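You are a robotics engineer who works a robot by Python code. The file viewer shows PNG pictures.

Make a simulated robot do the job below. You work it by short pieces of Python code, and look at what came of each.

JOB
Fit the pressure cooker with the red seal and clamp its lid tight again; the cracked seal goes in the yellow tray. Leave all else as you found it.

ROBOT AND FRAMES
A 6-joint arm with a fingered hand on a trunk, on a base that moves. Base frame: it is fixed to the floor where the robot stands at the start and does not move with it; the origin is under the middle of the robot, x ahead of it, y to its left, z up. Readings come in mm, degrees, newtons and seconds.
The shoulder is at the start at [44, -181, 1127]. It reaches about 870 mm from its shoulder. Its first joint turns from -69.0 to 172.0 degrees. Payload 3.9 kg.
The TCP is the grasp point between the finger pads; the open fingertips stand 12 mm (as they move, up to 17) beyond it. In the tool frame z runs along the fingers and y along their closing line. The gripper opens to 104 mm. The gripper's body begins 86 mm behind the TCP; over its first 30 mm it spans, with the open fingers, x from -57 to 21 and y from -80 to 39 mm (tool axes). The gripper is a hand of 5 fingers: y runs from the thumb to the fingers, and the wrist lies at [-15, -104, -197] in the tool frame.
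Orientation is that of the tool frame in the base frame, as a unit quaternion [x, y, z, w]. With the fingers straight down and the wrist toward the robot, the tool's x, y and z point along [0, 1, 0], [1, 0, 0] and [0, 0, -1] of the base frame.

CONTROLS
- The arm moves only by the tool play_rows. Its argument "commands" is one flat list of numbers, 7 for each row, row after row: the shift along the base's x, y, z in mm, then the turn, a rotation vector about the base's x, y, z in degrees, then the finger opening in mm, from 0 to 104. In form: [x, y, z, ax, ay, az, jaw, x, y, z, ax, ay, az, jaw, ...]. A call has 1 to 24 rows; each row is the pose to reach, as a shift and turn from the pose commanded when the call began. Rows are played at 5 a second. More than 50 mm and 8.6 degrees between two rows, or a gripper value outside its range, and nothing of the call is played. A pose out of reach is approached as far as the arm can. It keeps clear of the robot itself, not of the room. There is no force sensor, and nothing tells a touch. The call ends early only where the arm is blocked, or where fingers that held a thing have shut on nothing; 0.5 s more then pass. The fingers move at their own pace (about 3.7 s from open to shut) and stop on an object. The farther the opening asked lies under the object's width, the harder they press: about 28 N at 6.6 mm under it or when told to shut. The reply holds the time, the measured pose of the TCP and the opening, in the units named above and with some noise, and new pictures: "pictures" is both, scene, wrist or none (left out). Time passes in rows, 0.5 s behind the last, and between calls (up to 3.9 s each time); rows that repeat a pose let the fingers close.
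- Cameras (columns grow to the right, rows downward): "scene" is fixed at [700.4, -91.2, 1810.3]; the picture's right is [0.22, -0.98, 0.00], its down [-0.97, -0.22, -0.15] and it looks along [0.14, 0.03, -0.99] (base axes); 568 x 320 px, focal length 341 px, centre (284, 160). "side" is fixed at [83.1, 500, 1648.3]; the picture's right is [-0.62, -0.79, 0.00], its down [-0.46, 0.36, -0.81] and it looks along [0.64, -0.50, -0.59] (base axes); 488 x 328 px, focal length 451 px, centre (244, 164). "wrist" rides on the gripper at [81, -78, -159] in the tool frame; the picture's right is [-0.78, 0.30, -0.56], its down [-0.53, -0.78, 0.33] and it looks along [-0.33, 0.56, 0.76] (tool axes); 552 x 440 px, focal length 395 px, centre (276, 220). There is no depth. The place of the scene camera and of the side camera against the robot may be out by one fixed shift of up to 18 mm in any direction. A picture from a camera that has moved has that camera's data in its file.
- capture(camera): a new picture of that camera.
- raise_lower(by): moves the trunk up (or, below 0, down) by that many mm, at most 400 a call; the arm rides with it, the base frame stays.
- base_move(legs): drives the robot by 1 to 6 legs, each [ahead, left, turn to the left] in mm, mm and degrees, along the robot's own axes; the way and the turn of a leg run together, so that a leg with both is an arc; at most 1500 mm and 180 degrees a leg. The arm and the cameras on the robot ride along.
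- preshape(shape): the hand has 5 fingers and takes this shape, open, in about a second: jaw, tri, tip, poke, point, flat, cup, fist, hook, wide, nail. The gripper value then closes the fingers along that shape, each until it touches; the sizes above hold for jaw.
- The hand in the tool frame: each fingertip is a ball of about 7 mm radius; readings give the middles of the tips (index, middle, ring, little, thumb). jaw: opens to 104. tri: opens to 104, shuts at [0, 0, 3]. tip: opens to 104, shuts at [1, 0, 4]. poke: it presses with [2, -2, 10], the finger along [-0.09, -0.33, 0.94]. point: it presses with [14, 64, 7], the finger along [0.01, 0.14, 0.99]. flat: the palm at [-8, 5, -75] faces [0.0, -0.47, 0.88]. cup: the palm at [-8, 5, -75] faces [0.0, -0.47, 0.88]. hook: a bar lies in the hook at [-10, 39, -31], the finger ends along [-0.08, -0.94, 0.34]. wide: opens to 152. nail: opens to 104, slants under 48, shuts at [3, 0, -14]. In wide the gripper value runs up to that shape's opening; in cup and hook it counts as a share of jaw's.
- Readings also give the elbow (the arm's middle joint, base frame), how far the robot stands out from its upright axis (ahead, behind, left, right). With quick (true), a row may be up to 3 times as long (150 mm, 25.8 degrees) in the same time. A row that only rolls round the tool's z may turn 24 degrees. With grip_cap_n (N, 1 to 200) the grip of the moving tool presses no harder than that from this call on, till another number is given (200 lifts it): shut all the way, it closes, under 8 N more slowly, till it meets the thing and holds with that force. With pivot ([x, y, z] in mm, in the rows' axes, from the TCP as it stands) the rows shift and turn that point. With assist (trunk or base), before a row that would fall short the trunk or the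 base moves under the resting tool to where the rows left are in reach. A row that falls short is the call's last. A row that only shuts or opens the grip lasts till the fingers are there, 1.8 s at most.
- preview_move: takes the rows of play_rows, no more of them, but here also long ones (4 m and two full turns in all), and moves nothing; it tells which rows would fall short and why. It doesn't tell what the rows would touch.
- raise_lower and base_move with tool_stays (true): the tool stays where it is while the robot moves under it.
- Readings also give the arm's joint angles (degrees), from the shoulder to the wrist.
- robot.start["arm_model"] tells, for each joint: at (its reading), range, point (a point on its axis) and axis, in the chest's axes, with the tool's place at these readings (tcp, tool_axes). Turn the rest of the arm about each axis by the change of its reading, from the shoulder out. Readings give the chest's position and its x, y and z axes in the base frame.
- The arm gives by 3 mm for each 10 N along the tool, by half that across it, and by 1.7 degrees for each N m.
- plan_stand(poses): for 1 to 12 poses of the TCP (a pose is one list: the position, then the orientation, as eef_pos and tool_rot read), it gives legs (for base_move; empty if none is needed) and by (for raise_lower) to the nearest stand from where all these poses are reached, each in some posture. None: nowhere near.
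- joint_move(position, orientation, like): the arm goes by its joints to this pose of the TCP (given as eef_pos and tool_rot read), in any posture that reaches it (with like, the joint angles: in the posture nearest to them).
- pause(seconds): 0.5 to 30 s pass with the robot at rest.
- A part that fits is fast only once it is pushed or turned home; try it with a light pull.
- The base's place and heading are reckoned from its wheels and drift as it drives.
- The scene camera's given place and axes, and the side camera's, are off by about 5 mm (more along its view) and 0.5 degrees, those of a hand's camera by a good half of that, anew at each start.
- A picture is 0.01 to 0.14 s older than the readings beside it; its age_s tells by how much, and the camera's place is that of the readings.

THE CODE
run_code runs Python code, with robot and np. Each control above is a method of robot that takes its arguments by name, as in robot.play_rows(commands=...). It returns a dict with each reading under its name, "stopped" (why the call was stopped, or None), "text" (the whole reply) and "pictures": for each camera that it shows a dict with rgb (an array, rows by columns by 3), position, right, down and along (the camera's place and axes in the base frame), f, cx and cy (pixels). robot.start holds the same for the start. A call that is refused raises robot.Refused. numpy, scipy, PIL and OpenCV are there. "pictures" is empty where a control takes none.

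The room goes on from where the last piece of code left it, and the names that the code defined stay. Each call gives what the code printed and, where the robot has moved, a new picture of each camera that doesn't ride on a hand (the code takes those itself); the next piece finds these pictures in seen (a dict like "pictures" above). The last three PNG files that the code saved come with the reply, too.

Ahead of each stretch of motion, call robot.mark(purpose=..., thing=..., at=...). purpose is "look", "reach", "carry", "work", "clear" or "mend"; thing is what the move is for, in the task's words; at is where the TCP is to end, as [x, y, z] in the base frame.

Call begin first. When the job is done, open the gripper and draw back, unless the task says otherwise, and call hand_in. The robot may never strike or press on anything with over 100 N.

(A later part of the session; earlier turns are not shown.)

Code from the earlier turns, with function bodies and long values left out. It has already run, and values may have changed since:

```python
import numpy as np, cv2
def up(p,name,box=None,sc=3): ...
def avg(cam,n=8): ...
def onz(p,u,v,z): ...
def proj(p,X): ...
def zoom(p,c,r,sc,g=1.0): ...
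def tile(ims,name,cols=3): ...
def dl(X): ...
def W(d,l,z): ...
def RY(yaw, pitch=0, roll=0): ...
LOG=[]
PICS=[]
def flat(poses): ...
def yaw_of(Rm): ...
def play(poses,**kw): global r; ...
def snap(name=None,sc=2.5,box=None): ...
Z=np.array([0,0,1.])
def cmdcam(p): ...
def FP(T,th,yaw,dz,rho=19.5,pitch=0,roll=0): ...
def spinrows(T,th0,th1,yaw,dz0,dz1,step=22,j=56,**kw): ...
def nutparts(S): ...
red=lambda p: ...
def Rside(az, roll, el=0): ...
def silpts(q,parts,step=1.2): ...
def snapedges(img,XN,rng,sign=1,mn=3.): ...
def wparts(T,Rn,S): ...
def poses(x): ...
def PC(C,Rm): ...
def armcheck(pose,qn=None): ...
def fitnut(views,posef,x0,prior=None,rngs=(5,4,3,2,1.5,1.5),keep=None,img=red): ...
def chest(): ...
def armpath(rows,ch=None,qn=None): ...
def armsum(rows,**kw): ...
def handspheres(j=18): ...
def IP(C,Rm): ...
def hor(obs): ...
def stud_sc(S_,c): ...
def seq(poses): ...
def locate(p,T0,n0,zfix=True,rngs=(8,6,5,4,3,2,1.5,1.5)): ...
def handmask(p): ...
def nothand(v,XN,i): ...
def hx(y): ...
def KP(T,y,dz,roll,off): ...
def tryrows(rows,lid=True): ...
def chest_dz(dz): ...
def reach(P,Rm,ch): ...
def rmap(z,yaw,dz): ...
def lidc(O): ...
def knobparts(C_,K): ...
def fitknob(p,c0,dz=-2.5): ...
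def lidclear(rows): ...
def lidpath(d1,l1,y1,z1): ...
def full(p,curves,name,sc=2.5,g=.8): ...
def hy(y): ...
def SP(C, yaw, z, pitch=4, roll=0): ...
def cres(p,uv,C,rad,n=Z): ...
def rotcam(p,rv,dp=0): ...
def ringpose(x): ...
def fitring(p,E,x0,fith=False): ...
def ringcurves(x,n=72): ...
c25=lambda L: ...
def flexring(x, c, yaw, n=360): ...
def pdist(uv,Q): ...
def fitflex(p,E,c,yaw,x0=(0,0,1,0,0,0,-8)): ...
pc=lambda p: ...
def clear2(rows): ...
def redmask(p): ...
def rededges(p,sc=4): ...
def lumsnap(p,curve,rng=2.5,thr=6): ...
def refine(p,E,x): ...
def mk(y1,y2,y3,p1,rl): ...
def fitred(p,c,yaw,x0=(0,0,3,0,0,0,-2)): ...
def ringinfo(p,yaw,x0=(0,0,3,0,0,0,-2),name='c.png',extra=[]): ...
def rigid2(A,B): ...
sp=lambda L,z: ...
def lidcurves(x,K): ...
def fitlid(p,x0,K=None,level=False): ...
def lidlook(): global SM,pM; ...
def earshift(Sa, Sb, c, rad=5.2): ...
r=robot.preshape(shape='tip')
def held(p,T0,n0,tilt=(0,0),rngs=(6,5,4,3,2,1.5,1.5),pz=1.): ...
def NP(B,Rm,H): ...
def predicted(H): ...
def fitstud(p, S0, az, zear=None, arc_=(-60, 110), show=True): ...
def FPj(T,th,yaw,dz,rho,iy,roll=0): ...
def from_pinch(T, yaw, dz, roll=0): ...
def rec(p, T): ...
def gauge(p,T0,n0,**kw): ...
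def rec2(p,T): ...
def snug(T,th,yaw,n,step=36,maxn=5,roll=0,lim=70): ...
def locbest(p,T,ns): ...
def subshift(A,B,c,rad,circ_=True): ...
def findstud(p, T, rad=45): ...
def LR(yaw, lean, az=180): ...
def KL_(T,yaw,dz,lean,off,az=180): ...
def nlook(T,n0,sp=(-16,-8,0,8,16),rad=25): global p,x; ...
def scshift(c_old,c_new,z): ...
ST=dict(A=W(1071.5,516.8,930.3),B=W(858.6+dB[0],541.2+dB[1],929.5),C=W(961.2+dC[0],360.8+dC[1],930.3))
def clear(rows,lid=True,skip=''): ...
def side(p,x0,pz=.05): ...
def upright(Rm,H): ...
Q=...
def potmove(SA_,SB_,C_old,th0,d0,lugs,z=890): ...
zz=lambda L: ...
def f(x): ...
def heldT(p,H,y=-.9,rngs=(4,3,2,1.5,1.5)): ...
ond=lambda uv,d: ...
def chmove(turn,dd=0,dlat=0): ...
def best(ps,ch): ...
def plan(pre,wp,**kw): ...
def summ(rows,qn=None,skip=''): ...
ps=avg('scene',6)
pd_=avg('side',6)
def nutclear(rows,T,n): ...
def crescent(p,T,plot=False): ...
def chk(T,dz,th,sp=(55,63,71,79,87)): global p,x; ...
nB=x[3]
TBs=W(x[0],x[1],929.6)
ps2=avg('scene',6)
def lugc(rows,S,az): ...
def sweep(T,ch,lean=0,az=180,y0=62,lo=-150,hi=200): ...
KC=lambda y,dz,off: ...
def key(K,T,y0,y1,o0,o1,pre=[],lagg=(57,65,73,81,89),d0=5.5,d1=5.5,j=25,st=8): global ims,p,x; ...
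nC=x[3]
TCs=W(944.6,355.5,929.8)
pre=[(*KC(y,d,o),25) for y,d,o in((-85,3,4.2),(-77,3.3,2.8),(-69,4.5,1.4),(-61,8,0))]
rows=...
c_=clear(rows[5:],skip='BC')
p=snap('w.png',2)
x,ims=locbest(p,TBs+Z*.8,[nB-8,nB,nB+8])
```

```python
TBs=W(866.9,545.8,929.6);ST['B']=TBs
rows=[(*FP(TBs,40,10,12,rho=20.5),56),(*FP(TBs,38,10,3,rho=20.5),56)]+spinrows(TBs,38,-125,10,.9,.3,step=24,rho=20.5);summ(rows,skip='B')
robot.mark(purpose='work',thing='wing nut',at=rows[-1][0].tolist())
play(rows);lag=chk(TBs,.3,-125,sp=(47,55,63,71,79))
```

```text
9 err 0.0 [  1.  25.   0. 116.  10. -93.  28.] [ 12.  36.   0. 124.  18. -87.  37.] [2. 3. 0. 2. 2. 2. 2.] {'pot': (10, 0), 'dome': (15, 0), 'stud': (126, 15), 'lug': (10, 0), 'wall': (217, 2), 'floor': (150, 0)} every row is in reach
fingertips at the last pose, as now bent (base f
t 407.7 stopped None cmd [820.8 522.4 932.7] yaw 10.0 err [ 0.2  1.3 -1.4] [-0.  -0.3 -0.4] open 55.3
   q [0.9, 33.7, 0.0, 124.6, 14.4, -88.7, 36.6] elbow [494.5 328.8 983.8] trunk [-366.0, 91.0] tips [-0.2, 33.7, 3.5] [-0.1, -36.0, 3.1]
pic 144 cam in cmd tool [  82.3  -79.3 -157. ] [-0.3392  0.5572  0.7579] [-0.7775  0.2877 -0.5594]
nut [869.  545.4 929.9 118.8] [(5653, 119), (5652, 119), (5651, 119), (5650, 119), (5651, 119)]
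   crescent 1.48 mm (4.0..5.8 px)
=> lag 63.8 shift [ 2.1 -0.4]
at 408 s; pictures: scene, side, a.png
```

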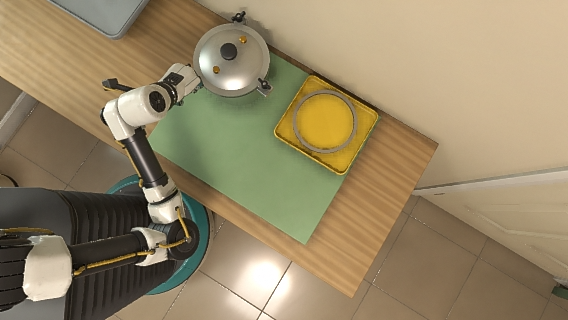

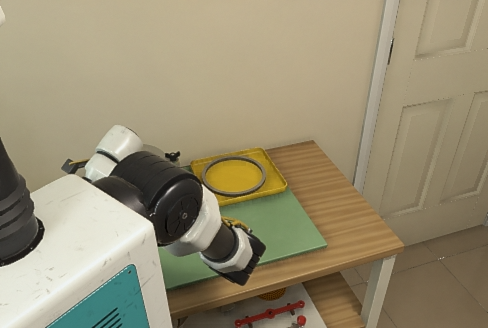

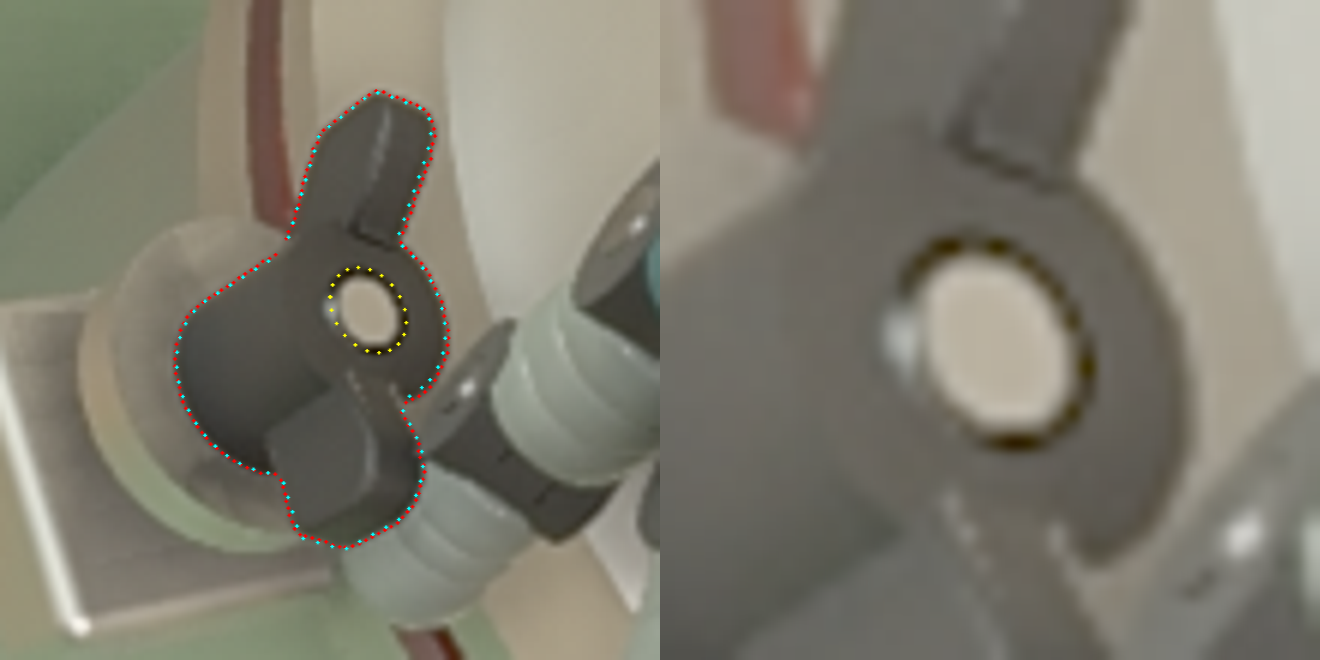

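```python
nB=x[3];TBs=W(867.5,545.6,929.7)
KB=lambda y,dz,off:KL_(TBs,y,dz,6,off,-170)
rows=plan([],[(*FP(TBs,-112,12,10,rho=21),56,12),(*FP(TBs,-112,22,25,rho=14),40,16),(*KB(62,26,0),25,22),(*KB(70,17,0),25,12)],w=8.2)
summ(rows,skip='B');nc=nutclear(rows,TBs,nB);print(nc)
r2=[(*KB(70,d,0),25) for d in(9,4)]
full_=rows+r2+[(*KB(y,3.5,3),25) for y in range(62,-70,-8)]
summ(full_,qn=np.array(r['joint angles']),skip='B');pv=robot.preview_move(commands=flat(full_[::2]))['text'][:120];print(pv)
assert min(nc[1:])>2
play(rows);p=snap();x,ims=locbest(p,TBs+Z*.2,[nB-6,nB,nB+6]);d_=dl(W(*x[:3])-TBs)[:2];print(d_);assert np.abs(d_).max()<4
TBs=TBs+W(*d_,0)*.7;ST['B']=TBs
key(KB,TBs,70,6,0,2,[(*KB(70,d,0),25) for d in(9,4)],d0=4,d1=3.5)
```

```text
9 err 0.0 [ -1.  37.   0. 108.  18. -88. -25.] [ 11.  53.   0. 125.  66. -68.  37.] [ 3.  8.  0.  4.  9.  6. 11.] {'pot': (18, 0), 'dome': (33, 5), 'stud': (137, 15), 'lug': (15, 0), 'wall': (199, 17), 'floor': (155, 0)} every row is in reach
fingertips at the last pose, as now bent (base f
[2.3, 7.0, 9.2, 10.0, 13.1, 12.2, 8.0, 5.3, 4.0]
28 err 0.0 [  -1.    5.    0.   89.  -37. -110.  -27.] [ 28.  53.   0. 125.  66. -68.  82.] [ 3.  8.  0.  4.  9.  6. 11.] {'pot': (8, 0), 'dome': (14, 0), 'stud': (137, 15), 'lug': (6, 5), 'wall': (199, 27), 'floor': (146, 5)} 
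every row is in reach
fingertips at the last pose, as now bent (base frame): [[1009.0, 201.0, 927.0], [986.0, 237.0, 976
t 410.8 stopped None cmd [867.6 545.7 943.8] yaw 70.1 err [1.5 0.1 0.2] [ 0.4 -0.2 -0.3] open 24.7
   q [10.0, 50.9, 0.0, 109.0, 66.1, -71.1, -24.4] elbow [ 561.7  282.7 1058.9] trunk [-366.0, 91.0] tips [0.4, 17.9, 3.7] [0.0, -21.5, 4.1]
pic 145 cam in cmd tool [  80.1  -79.3 -158.3] [-0.3352  0.5599  0.7578] [-0.78    0.2861 -0.5566]
nut [866.5 545.6 929.9 117.8] [(5541, 118), (5545, 118), (5526, 118)]
[-1.  0.]
t 413.3 stopped None cmd [866.6 547.3 930.3] yaw 6.0 err [-0.4  1.5  0.4] [ 0.1 -0.4  0.7] open 23.9
   q [8.5, 23.8, 0.0, 115.5, 3.8, -83.3, 31.4] elbow [499.7 393.1 966.5] trunk [-366.0, 91.0] tips [2.1, 18.6, 4.3] [-9.6, -23.5, 3.0]
pic 146 cam in cmd tool [  82.   -79.8 -159.8] [-0.3256  0.5641  0.7588] [-0.7758  0.2996 -0.5555]
nut [866.8 543.  929.7  93.7] [(1881, 64), (1888, 65), (4637, 94), (4633, 94), (4635, 94)]
=> yaw 6 n 93.7 lag 87.7 shift [ 0.  -2.6] thumb -9.6
at 413 s; pictures: scene, side, a.png
```

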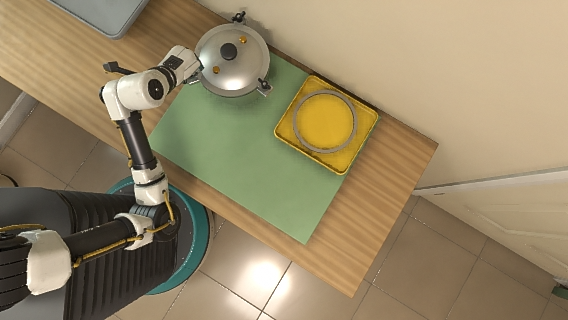

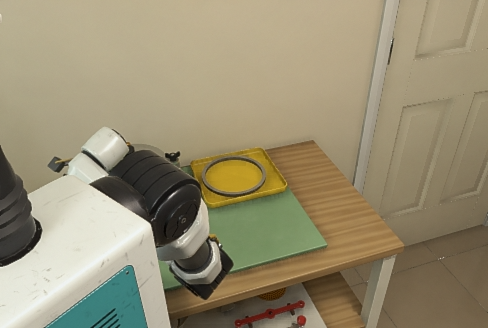

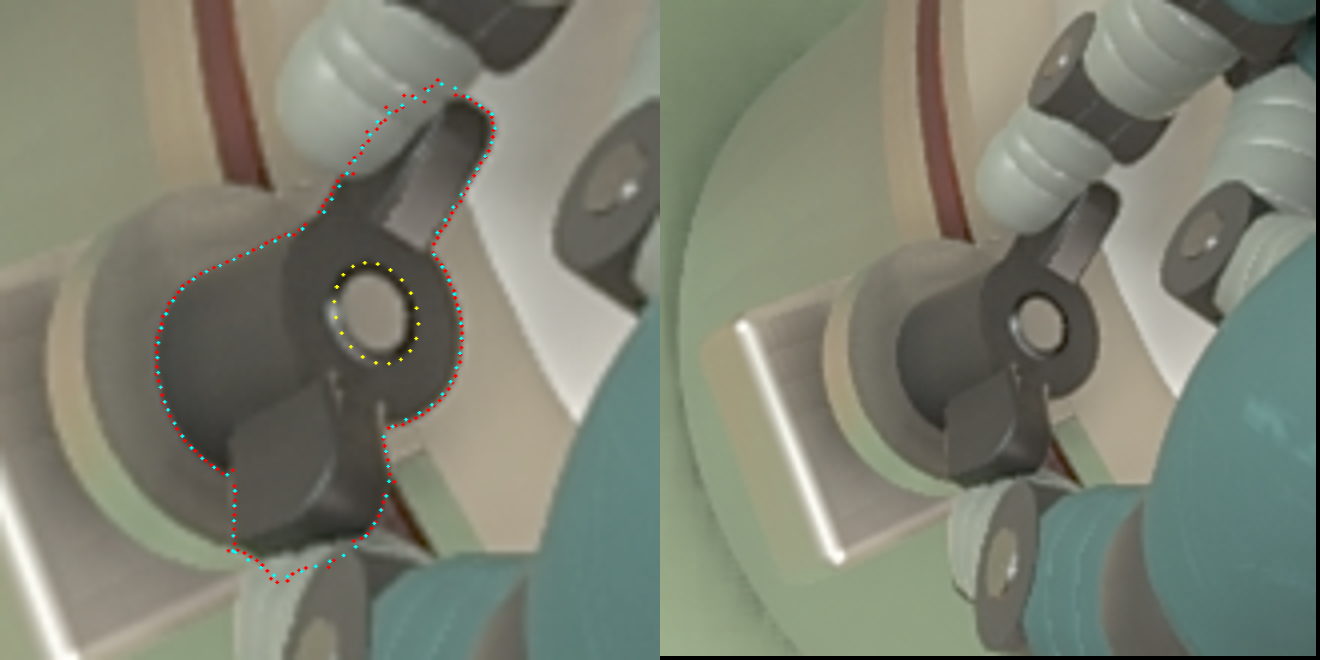

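```python
nB=x[3];print('B');rec2(p,W(*x[:3]))
for i,T,n in((145,W(866.5,545.6,929.9),117.8),(138,W(945.5,354.1,929.8),52),(139,W(944.4,353.6,929.8),19.6),(142,W(945.2,356.5,929.8),-8.5)):print(i);rec2(PICS[i],T)
for i,n in((103,86),(104,72),(106,35.4)):
    x_,_=locbest(PICS[i],ST['A'],[n-8,n,n+8]);rec2(PICS[i],W(*x_[:3]))
x_,im_=locbest(PICS[143],ST['A'],[27,35,43]);im_[0].save('a.png')
TA_=W(1070.8,517.3,930.1)
for lean,az in((8,180),(13,180),(18,180),(13,150),(13,-150),(20,150)):
    print(lean,az,sweep(TA_,chest(),lean,az,-12),[clear([(*KL_(TA_,y,3.5,lean,3,az),25)],skip='A')['wall'] for y in(-12,-40,-70)])
```

```text
B
   blob recess 1.00 side -0.32 area 120
145
   blob recess 0.66 side -0.60 area 104
138
   blob recess 0.81 side -0.02 area 110
139
   blob recess 0.66 side -0.24 area 115
142
   blob recess 0.63 side 0.12 area 124
nut [1071.3  516.4  930.3   83.2] [(5709, 83), (5636, 83), (5690, 83)]
   blob recess 0.57 side -0.28 area 95
nut [1071.9  517.1  930.3   70.2] [(3684, 65), (4150, 70), (4149, 70)]
   blob recess 0.97 side -0.18 area 117
nut [1072.   517.1  930.3   35.4] [(4946, 35), (4946, 35), (4945, 35)]
   blob recess 0.71 side -0.12 area 117
nut [1072.3  518.9  930.3   61. ] [(1603, -21), (3520, 61), (3520, 61)]
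8 180 [(-56, [62, 15, 0, 23, -33, -70, 85]), (56, [63, 31, 0, 30, 45, -66, -59])] [(9, 2), (12, 2), (-6, 27)]
13 180 [(-64, [61, 14, 0, 24, -36, -72, 96]), (64, [60, 32, 0, 34, 49, -67, -68])] [(13, 2), (16, 2), (10, 27)]
18 180 [(-72, [61, 13, 0, 23, -38, -73, 107]), (76, [65, 32, 0, 25, 51, -68, -86])] [(17, 2), (20, 2), (25, 27)]
13 150 [(-56, [61, 13, 0, 22, -42, -70, 90]), (64, [63, 30, 0, 30, 39, -67, -66])] [(12, 2), (15, 2), (3, 27)]
13 -150 [(-68, [64, 16, 0, 21, -29, -72, 96]), (60, [62, 34, 0, 28, 57, -65, -69])] [(12, 2), (14, 2), (5, 27)]
20 150 [(-60, [58, 12, 0, 23, -49, -70, 99]), (76, [63, 29, 0, 32, 38, -70, -79])] [(16, 2), (19, 2), (20, 27)]
at 413 s; pictures: a.png
```

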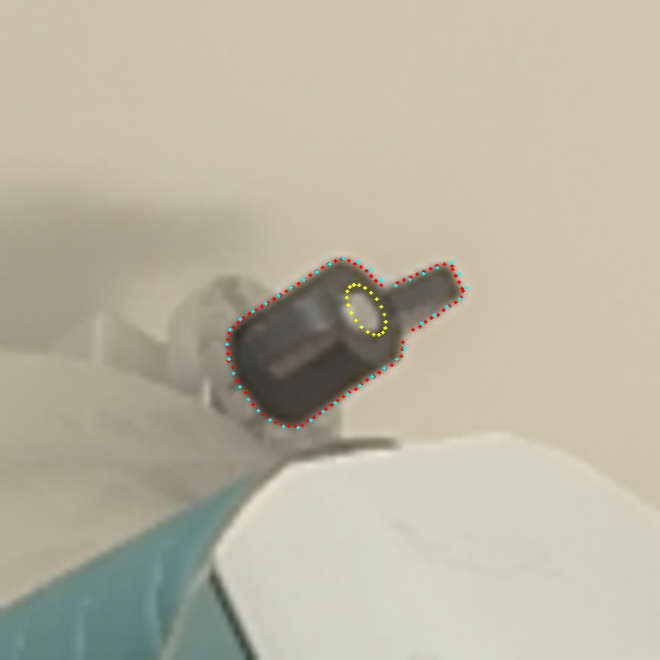

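```python
out=[]
for i in list(range(106,147)):
    v=cmdcam(PICS[i]);uv=proj(v,ST['A']);
    if (ST['A']-v['position'])@v['along']>30 and 20<uv[0]<530 and 15<uv[1]<420 and not handmask(v)[int(uv[1]),int(uv[0])]:
        print(i,PICS[i]['r']['time'],end=' ');x_,im_=locbest(PICS[i],W(1072,517.5,930.3),[25,35,45,55,65]);out.append(im_[0].crop((130,130,530,530)))
tile(out,'a.png',4)
tile([zoom(ps,(239,17),12,16,.6),zoom(ps2,(239,17),12,16,.6),zoom(avg('scene',6),(239,17),12,16,.6)],'b.png',3)
for c,rr in LOG:
    if 285<rr['time']<292:print(rr['time'],dl(c['p']),round(yaw_of(c['R'])),c['j'])
```

```text
106 286.0 nut [1072.   517.1  930.3   35.4] [(4946, 35), (4946, 35), (4944, 35), (2899, 53), (2627, 61)]
112 301.2 nut [1076.4  514.   930.3  -29.9] [(945, -30), (880, -21), (751, 63), (743, 26), (753, 63)]
113 303.4 nut [1060.6  522.3  930.3  -13. ] [(767, 49), (1137, -13), (784, -21), (802, 77), (748, 87)]
121 332.3 nut [1078.   525.2  930.3   42.7] [(38, -8), (65, 3), (329, 41), (352, 41), (385, 43)]
122 333.6 nut [1070.1  517.   930.3   24.5] [(100, 24), (100, 24), (101, 24), (45, 45), (31, 56)]
123 334.4 nut [1079.7  519.3  930.3   45.4] [(141, 50), (173, 45), (134, 49), (129, 57), (107, 69)]
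124 338.9 nut [1064.7  516.   930.3   52.5] [(130, 47), (135, 56), (141, 53), (106, 59), (87, 60)]
125 344.7 nut [1061.2  515.5  930.3   47.6] [(-6, 28), (118, 48), (111, 45), (107, 54), (59, 62)]
126 351.5 nut [1073.8  514.9  930.3   61.8] [(60, 43), (57, 43), (68, 41), (170, 59), (207, 62)]
127 359.9 nut [1077.6  510.9  930.3   35.4] [(10, 35), (3, 36), (-20, 30), (-200, 64), (-232, 59)]
130 370.1 nut [1068.5  518.3  930.3   59.7] [(4527, 60), (4563, 60), (4564, 60), (4564, 60), (4523, 60)]
131 371.5 nut [1069.8  518.8  930.3   59.5] [(4829, 59), (4829, 60), (4829, 59), (4829, 59), (4829, 60)]
132 372.5 nut [1075.4  523.8  924.5   58. ] [(4615, 61), (4616, 61), (4618, 61), (4648, 58), (4648, 58)]
133 384.6 nut [1071.8  520.4  930.3   60.2] [(4712, 60), (4712, 60), (4712, 60), (4712, 60), (4711, 60)]
134 386.0 nut [1069.6  519.9  930.3   60.4] [(5075, 60), (5073, 60), (5073, 60), (5074, 60), (5074, 60)]
135 390.1 nut [1069.8  523.2  930.3   62.4] [(4101, 62), (4100, 62), (4101, 62), (4101, 62), (4100, 62)]
136 392.4 nut [1069.   520.7  930.3   92. ] [(172, 16), (328, 92), (327, 92), (325, 92), (329, 92)]
137 394.4 nut [1070.3  519.6  930.3   62.3] [(4958, 62), (4957, 62), (4957, 62), (4957, 62), (4958, 62)]
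143 404.6 nut [1072.3  518.9  930.3   60.9] [(1633, -22), (1774, 675), (3520, 61), (3520, 61), (3520, 61)]
144 407.7 nut [1075.6  519.   930.3   61.3] [(3047, 61), (1472, 23), (3047, 61), (3047, 61), (3047, 61)]
146 413.3 nut [1071.2  513.9  930.3   61.2] [(3603, 61), (2461, 83), (3603, 61), (3603, 61), (3602, 61)]
286.0 [1072.7  519.3  933. ] -34 25
290.6 [837.3 664.3 802.4] 78 32
291.9 [836.2 663.  773. ] 78 32
at 413 s; pictures: b.png
```

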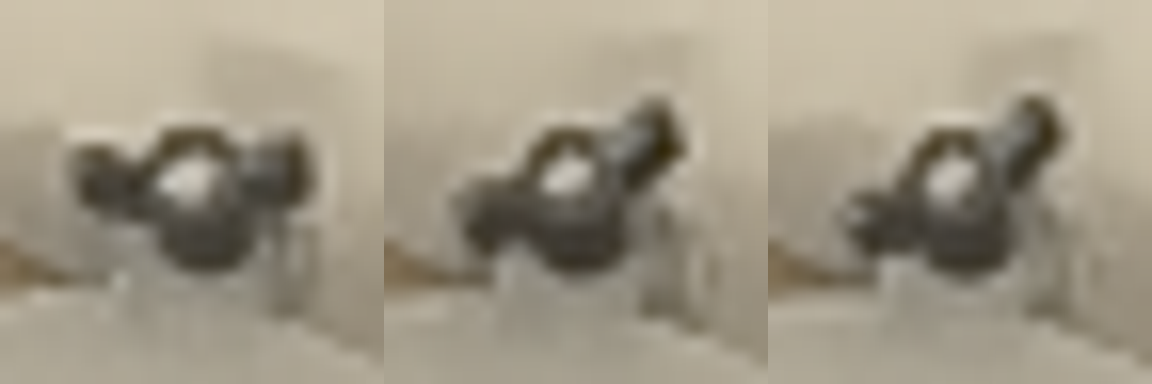

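```python
TA_=W(1071.2,517,930.1);ST['A']=TA_;nA=61
KA=lambda y,dz,off:KL_(TA_,y,dz,15,off,180)
pre=[(*KB(y,d,o),25) for y,d,o in((13,3.5,1.8),(21,3.5,1.2),(29,4,.6),(37,6,0),(41,14,0))]
rows=plan(pre,[(*KB(40,34,0),25,20),(W(960,550,992),LR(28,10,180),25),(*KA(14,42,0),25,36),(*KA(12,17,0),25,14)],w=8.2)
summ(rows,skip='AB');print(nutclear(rows,TBs,nB),nutclear(rows,TA_,nA));c_=clear(rows[6:],skip='AB');print(c_)
assert c_['dome'][0]>12 and c_['wall'][0]>10
summ(rows+[(*KA(y,3.5,4),25) for y in range(12,-62,-8)],qn=np.array(r['joint angles']),skip='AB')
print(clear([(*KA(y,3.5,4),25) for y in range(12,-62,-8)],skip='AB'))
robot.mark(purpose='reach',thing='wing nut',at=KA(12,3.5,0)[0].tolist())
play(rows);p=snap('w.png',2);x,ims=locbest(p,TA_,[nA-8,nA,nA+8]);tile([ims[0],zoom(p,(262,300),82,4,.6)],'a.png',2)
```

```text
16 err 0.0 [  4.  27.   0.  67.  11. -80.   6.] [ 38.  45.   0. 116.  40. -55.  28.] [7. 5. 0. 8. 8. 5. 6.] {'pot': (10, 0), 'dome': (13, 6), 'stud': (137, 15), 'lug': (6, 5), 'wall': (17, 2), 'floor': (146, 5)} every row is in reach
fingertips at the last pose, as now bent (base f
[-4.6, -3.4, -0.3, 2.4, 2.1, 6.3, 23.4, 44.0, 66.5, 90.2, 109.7, 117.5, 125.4, 131.8, 129.3, 125.7] [156.0, 158.8, 158.3, 154.2, 154.9, 158.8, 140.4, 110.3, 82.0, 55.3, 35.8, 31.7, 23.9, 14.7, 5.3, 2.8]
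{'pot': (17, 5), 'dome': (13, 6), 'stud': (138, 24), 'lug': (17, 5), 'wall': (17, 2), 'floor': (157, 5)}
26 err 0.0 [  4.  14.   0.  29. -36. -80.   6.] [ 57.  45.   0. 116.  40. -53.  93.] [ 7.  5.  0.  9.  8.  5. 11.] {'pot': (3, 5), 'dome': (4, 6), 'stud': (128, 15), 'lug': (4, 5), 'wall': (14, 2), 'floor': (143, 5)} 
{'pot': (3, 5), 'dome': (4, 6), 'stud': (128, 15), 'lug': (4, 5), 'wall': (14, 2), 'floor': (143, 5)}
t 417.6 stopped None cmd [1070.7  516.8  944.2] yaw 12.4 err [0.4 2.3 0.8] [ 0.3 -0.4 -0.1] open 27.0
   q [36.5, 27.4, 0.0, 69.5, 11.3, -55.7, 10.7] elbow [ 617.6  439.4 1039.5] trunk [-366.0, 91.0] tips [-0.2, 19.5, 3.9] [-0.4, -21.2, 3.2]
pic 147 cam in cmd tool [  80.6  -79.5 -158.1] [-0.3313  0.5577  0.761 ] [-0.7798  0.2923 -0.5537]
nut [1071.6  515.   930.1   60.9] [(4776, 61), (4762, 61), (4761, 61)]
at 418 s; pictures: scene, side, w.png, a.png
```

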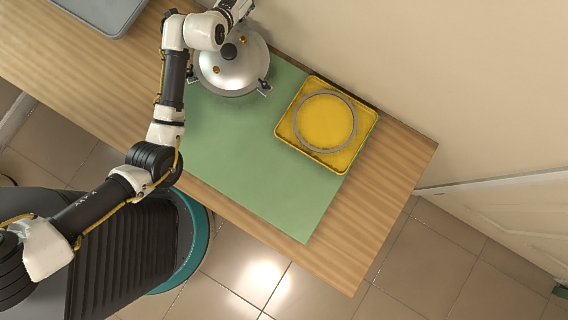

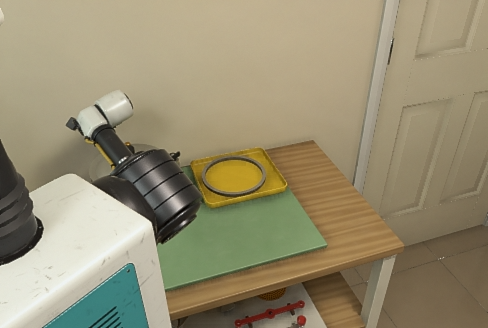

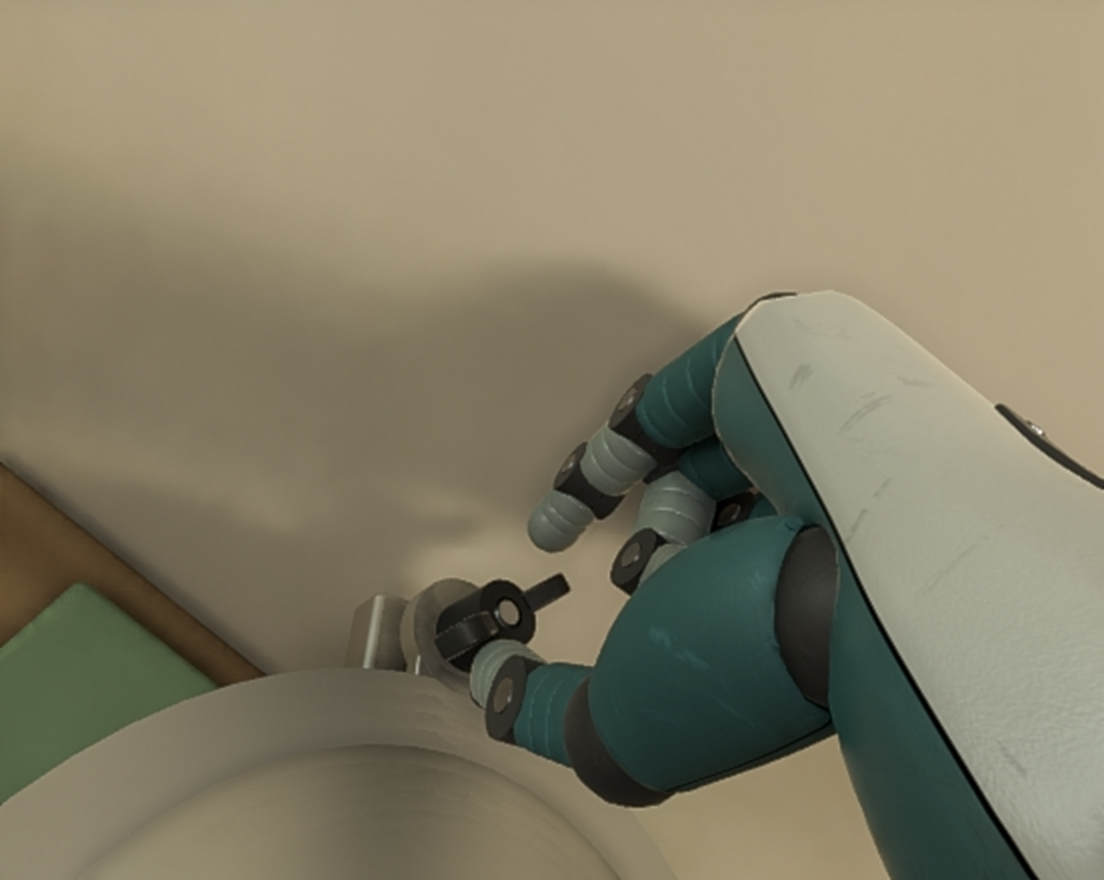

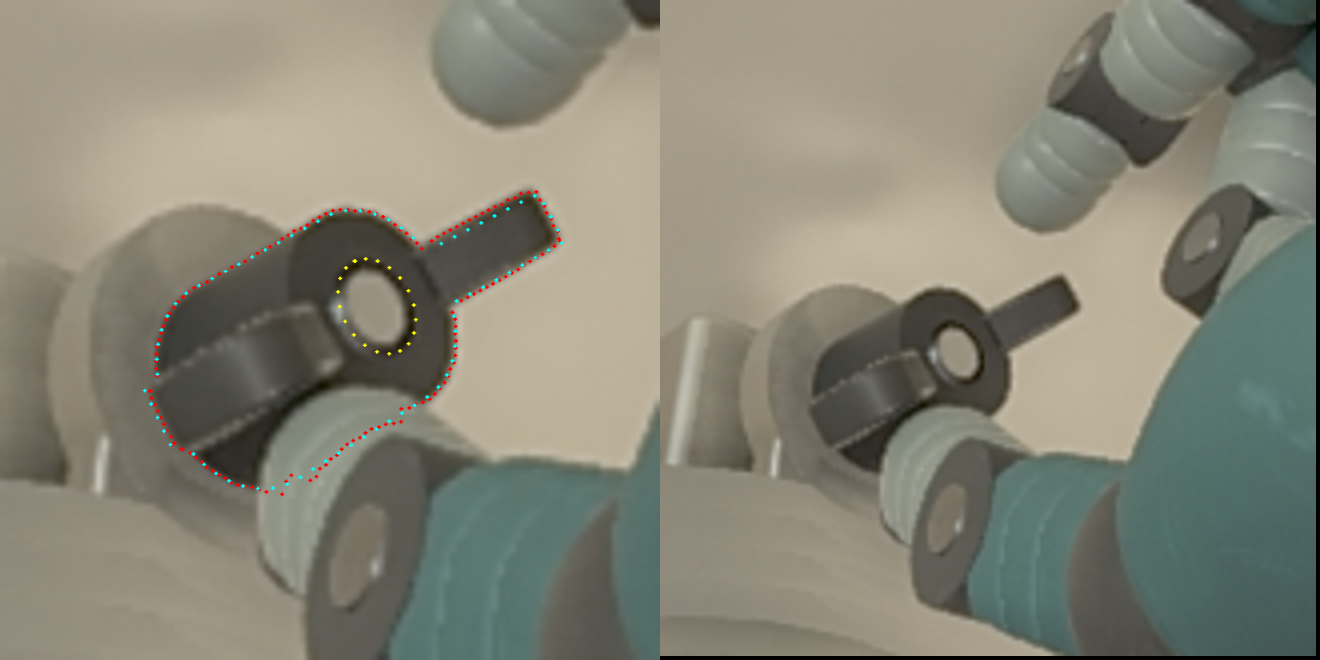

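```python
TA_=W(1071.5,515.4,930.1);ST['A']=TA_
KA=lambda y,dz,off:KL_(TA_,y,dz,12,off,180)
robot.mark(purpose='work',thing='wing nut',at=KA(-18,3.5,4)[0].tolist())
key(KA,TA_,12,-18,0,4,[(*KL_(TA_,12,9,13.5,0,180),25),(*KA(12,3.5,0),25)],d0=3.5,d1=3.5,st=6)
```

```text
t 419.5 stopped None cmd [1072.3  518.8  930.7] yaw -18.4 err [-0.2  0.6  0.7] [-0.3 -0.5  0.1] open 23.9
   q [41.8, 20.0, 0.0, 58.9, -14.7, -61.1, 45.4] elbow [ 624.2  492.3 1044.2] trunk [-366.0, 91.0] tips [0.6, 16.2, 2.8] [-7.7, -19.6, 3.2]
pic 148 cam in cmd tool [  81.3  -80.2 -158. ] [-0.3338  0.5622  0.7567] [-0.7763  0.2914 -0.559 ]
nut [1070.7  515.7  930.1   61.8] [(2248, 39), (4218, 62), (4219, 62), (4219, 62), (4218, 62)]
=> yaw -18 n 61.8 lag 79.8 shift [-0.8  0.3] thumb -7.7
at 420 s; pictures: scene, side, a.png
```

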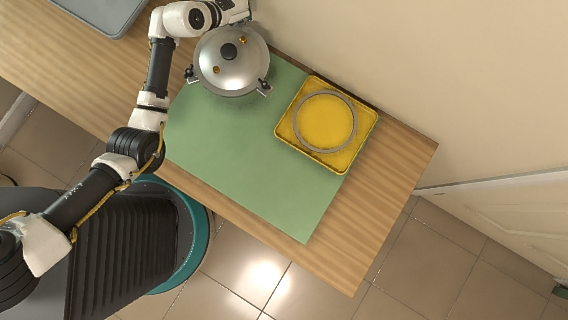

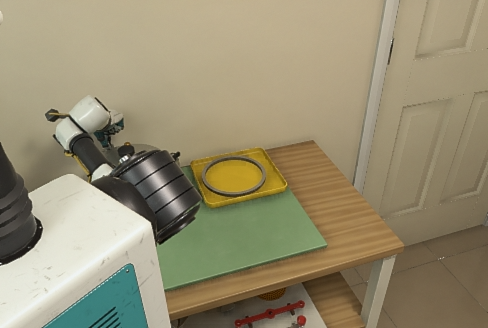

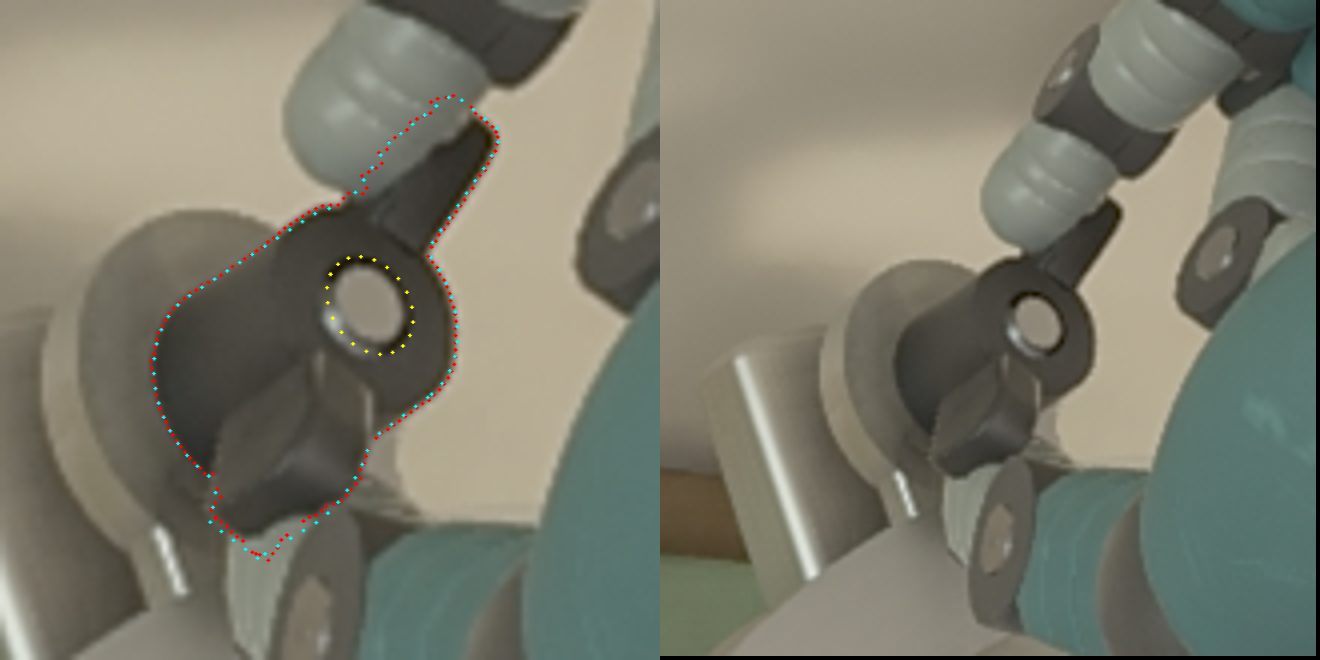

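```python
key(KA,TA_,-18,-27,4,5.2,d0=3.5,d1=3.5,st=4.5,lagg=(73,81,85,89,93))
ps3=avg('scene',6);tile([zoom(ps3,(189,74),12,16,.6),zoom(ps3,(265,86),12,16,.6)],'b.png',2)
```

```text
t 420.6 stopped None cmd [1073.3  519.6  930.7] yaw -27.5 err [-0.1  1.4  0.7] [-0.4 -0.   0.3] open 22.3
   q [44.6, 18.3, 0.0, 54.1, -20.8, -63.3, 54.8] elbow [ 631.7  509.  1054.5] trunk [-366.0, 91.0] tips [2.2, 16.9, 4.1] [-10.9, -20.7, 2.0]
pic 149 cam in cmd tool [  82.2  -79.9 -158.4] [-0.3329  0.5615  0.7576] [-0.7724  0.2984 -0.5607]
nut [1070.4  516.1  930.1   59.8] [(4329, 60), (4328, 60), (4329, 60), (4326, 60), (4328, 60)]
=> yaw -27 n 59.8 lag 86.8 shift [-1.1  0.7] thumb -10.9
at 421 s; pictures: scene, side, a.png, b.png
```

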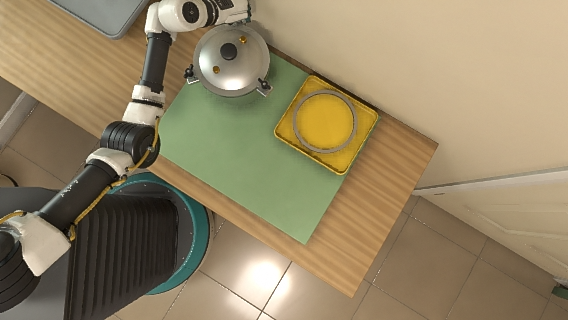

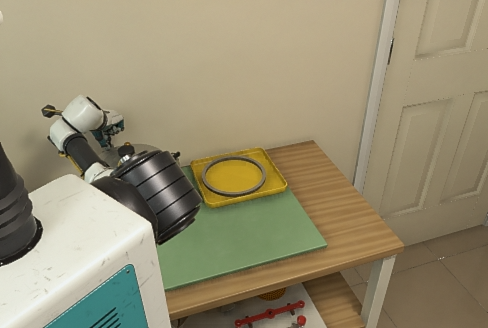

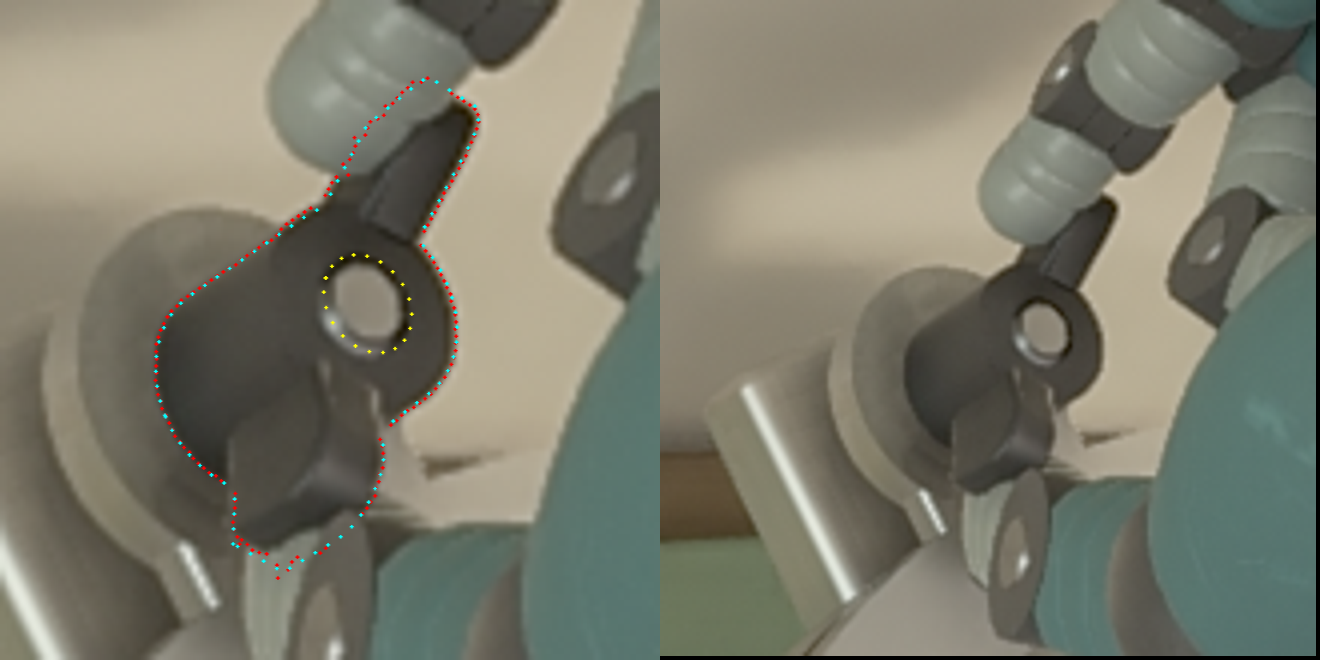

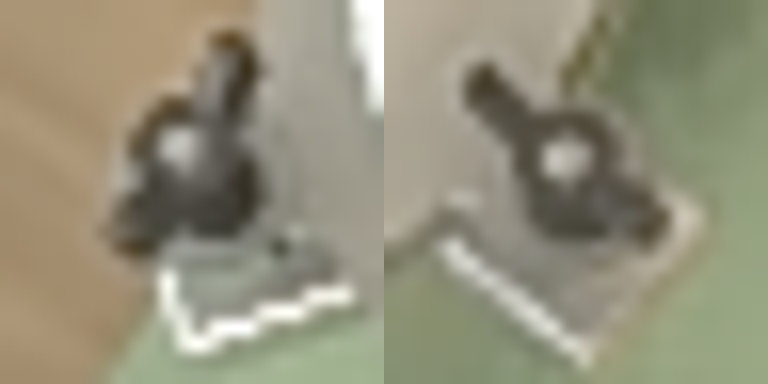

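```python
nA=x[3]
for nm,c,tips,n in(('B',(189,74),((228,55),(130,232)),nB),('C',(265,86),((482-384,80),(650-384,225)),nC)):
    P=[dl(onz(ps3,c[0]-12+t[0]/16-.5,c[1]-12+t[1]/16-.5,935)) for t in tips];d=P[0]-P[1];print(nm,'n now',round((np.degrees(np.arctan2(d[1],d[0]))+90)%180,1),'was',round(n%180,1))
pre=[(*KA(y,d,o),25) for y,d,o in((-20,3.5,4.2),(-12,3.5,3),(-4,4,1.5),(4,6,0),(9,14,0))]
rows=plan(pre,[(KA(12,42,0)[0]+W(-5,3,0),LR(12,14,180),34,20),(W(1000,570,1030),LR(8,12,180),70),(W(850,640,1070),LR(-10,14,170),104)],w=8.2)
summ(rows,skip='A');print(nutclear(rows,TA_,nA),clear(rows[6:],skip='A'))
```

```text
B n now 95.6 was 93.7
C n now 169.7 was 171.5
14 err 0.0 [ 32.  -9.   0.  56. -40. -97.  11.] [ 43.  27.   0. 112.  11. -57.  47.] [ 2.  9.  0.  8. 11.  8. 10.] {'pot': (4, 5), 'dome': (8, 6), 'stud': (82, 5), 'lug': (5, 5), 'wall': (11, 2), 'floor': (144, 5)} every row is in reach
fingertips at the last pose, as now bent (base f
[-5.0, -4.9, -1.4, 1.8, 2.5, 7.1, 40.8, 70.4, 97.9, 120.4, 146.5, 175.7, 207.7, 224.5] {'pot': (46, 5), 'dome': (21, 5), 'stud': (82, 5), 'lug': (59, 5), 'wall': (16, 0), 'floor': (186, 5)}
at 421 s; pictures: scene, side
```

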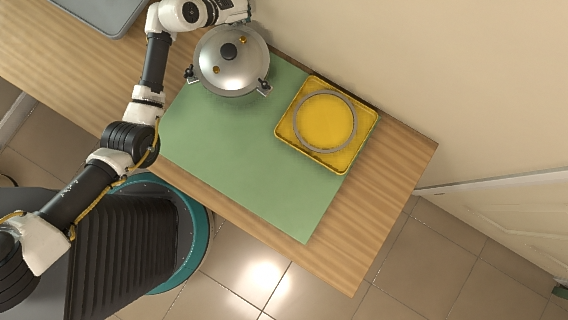

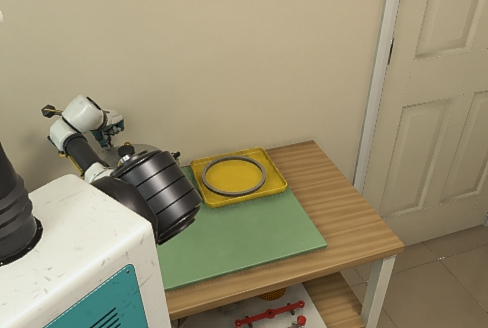

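```python
rows=plan(pre,[(KA(12,52,0)[0]+W(-3,3,0),LR(12,13,180),25,22),(W(990,560,1040),LR(10,10,180),104),(W(835,585,1050),LR(10,6,180),104)],w=8.2)
summ(rows,skip='A');c_=clear(rows[6:],skip='A');print(c_);Q=np.array([v[0] for v in armpath(rows)]);assert Q[:,1].min()>3 and c_['dome'][0]>12 and c_['wall'][0]>10
robot.mark(purpose='clear',thing='pressure cooker',at=rows[-1][0].tolist())
play(rows);p=snap('w.png',2);ps4=avg('scene',8);pd_=avg('side',8);up(ps4,'s.png',(120,0,420,200),4);up(pd_,'d.png',None,2.5)
```

```text
14 err 0.0 [  25.   15.    0.   56.  -16. -109.   11.] [ 43.  28.   0. 125.  12. -57.  47.] [ 3.  4.  0.  9.  8.  8. 10.] {'pot': (4, 5), 'dome': (8, 6), 'stud': (83, 5), 'lug': (5, 5), 'wall': (-6, 0), 'floor': (144, 5)} every row is in reach
fingertips at the last pose, as now bent (base f
{'pot': (44, 5), 'dome': (18, 5), 'stud': (83, 5), 'lug': (65, 5), 'wall': (-6, 0), 'floor': (184, 5)}
Traceback (most recent call last):
  File "code235", line 2, in <module>
    summ(rows,skip='A');c_=clear(rows[6:],skip='A');print(c_);Q=np.array([v[0] for v in armpath(rows)]);assert Q[:,1].min()>3 and c_['dome'][0]>12 and c_['wall'][0]>10
                                                                                                               ^^^^^^^^^^^^^^^^^^^^^^^^^^^^^^^^^^^^^^^^^^^^^^^^^^^^^^^^
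AssertionError
at 421 s; pictures: scene, side
```

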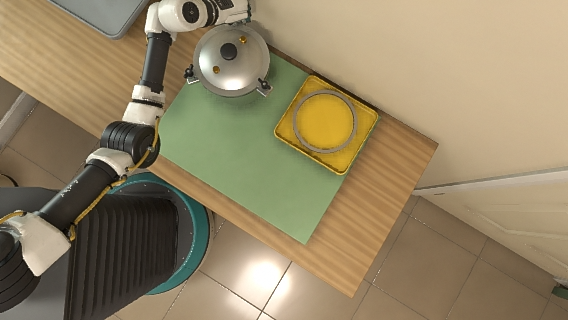

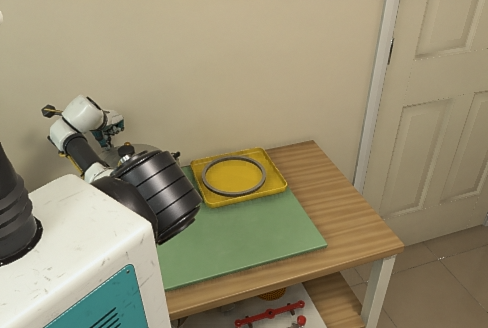

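```python
rows=[(a,b,25 if dl(a)[0]>1040 else 104) for a,b,_ in rows]
summ(rows,skip='A');c_=clear(rows[6:],skip='A');print(c_);assert c_['dome'][0]>12 and c_['wall'][0]>10
robot.mark(purpose='clear',thing='pressure cooker',at=rows[-1][0].tolist())
play(rows);p=snap('w.png',2);ps4=avg('scene',8);pd_=avg('side',8);up(ps4,'s.png',(120,0,420,200),4);up(pd_,'d.png',None,2.5)
```

```text
14 err 0.0 [  25.   15.    0.   56.  -16. -109.   11.] [ 43.  28.   0. 125.  12. -57.  47.] [ 3.  4.  0.  9.  8.  8. 10.] {'pot': (4, 5), 'dome': (8, 6), 'stud': (83, 5), 'lug': (5, 5), 'wall': (11, 2), 'floor': (144, 5)} every row is in reach
fingertips at the last pose, as now bent (base f
{'pot': (53, 5), 'dome': (33, 5), 'stud': (83, 5), 'lug': (54, 5), 'wall': (19, 0), 'floor': (193, 5)}
t 424.4 stopped None cmd [ 835.  585. 1050.] yaw 10.1 err [-1.5  0.6 -1.9] [ 0.1 -0.1 -0.4] open 104.0
   q [24.8, 14.0, 0.0, 125.7, -2.1, -108.9, 19.1] elbow [550.6 485.3 982.6] trunk [-366.0, 91.0] tips [-0.1, 59.6, 2.0] [0.1, -59.7, 1.4]
pic 150 cam in cmd tool [  81.9  -79.8 -157.4] [-0.3379  0.5559  0.7595] [-0.7802  0.2858 -0.5565]
at 424 s; pictures: scene, side, w.png, s.png, d.png
```

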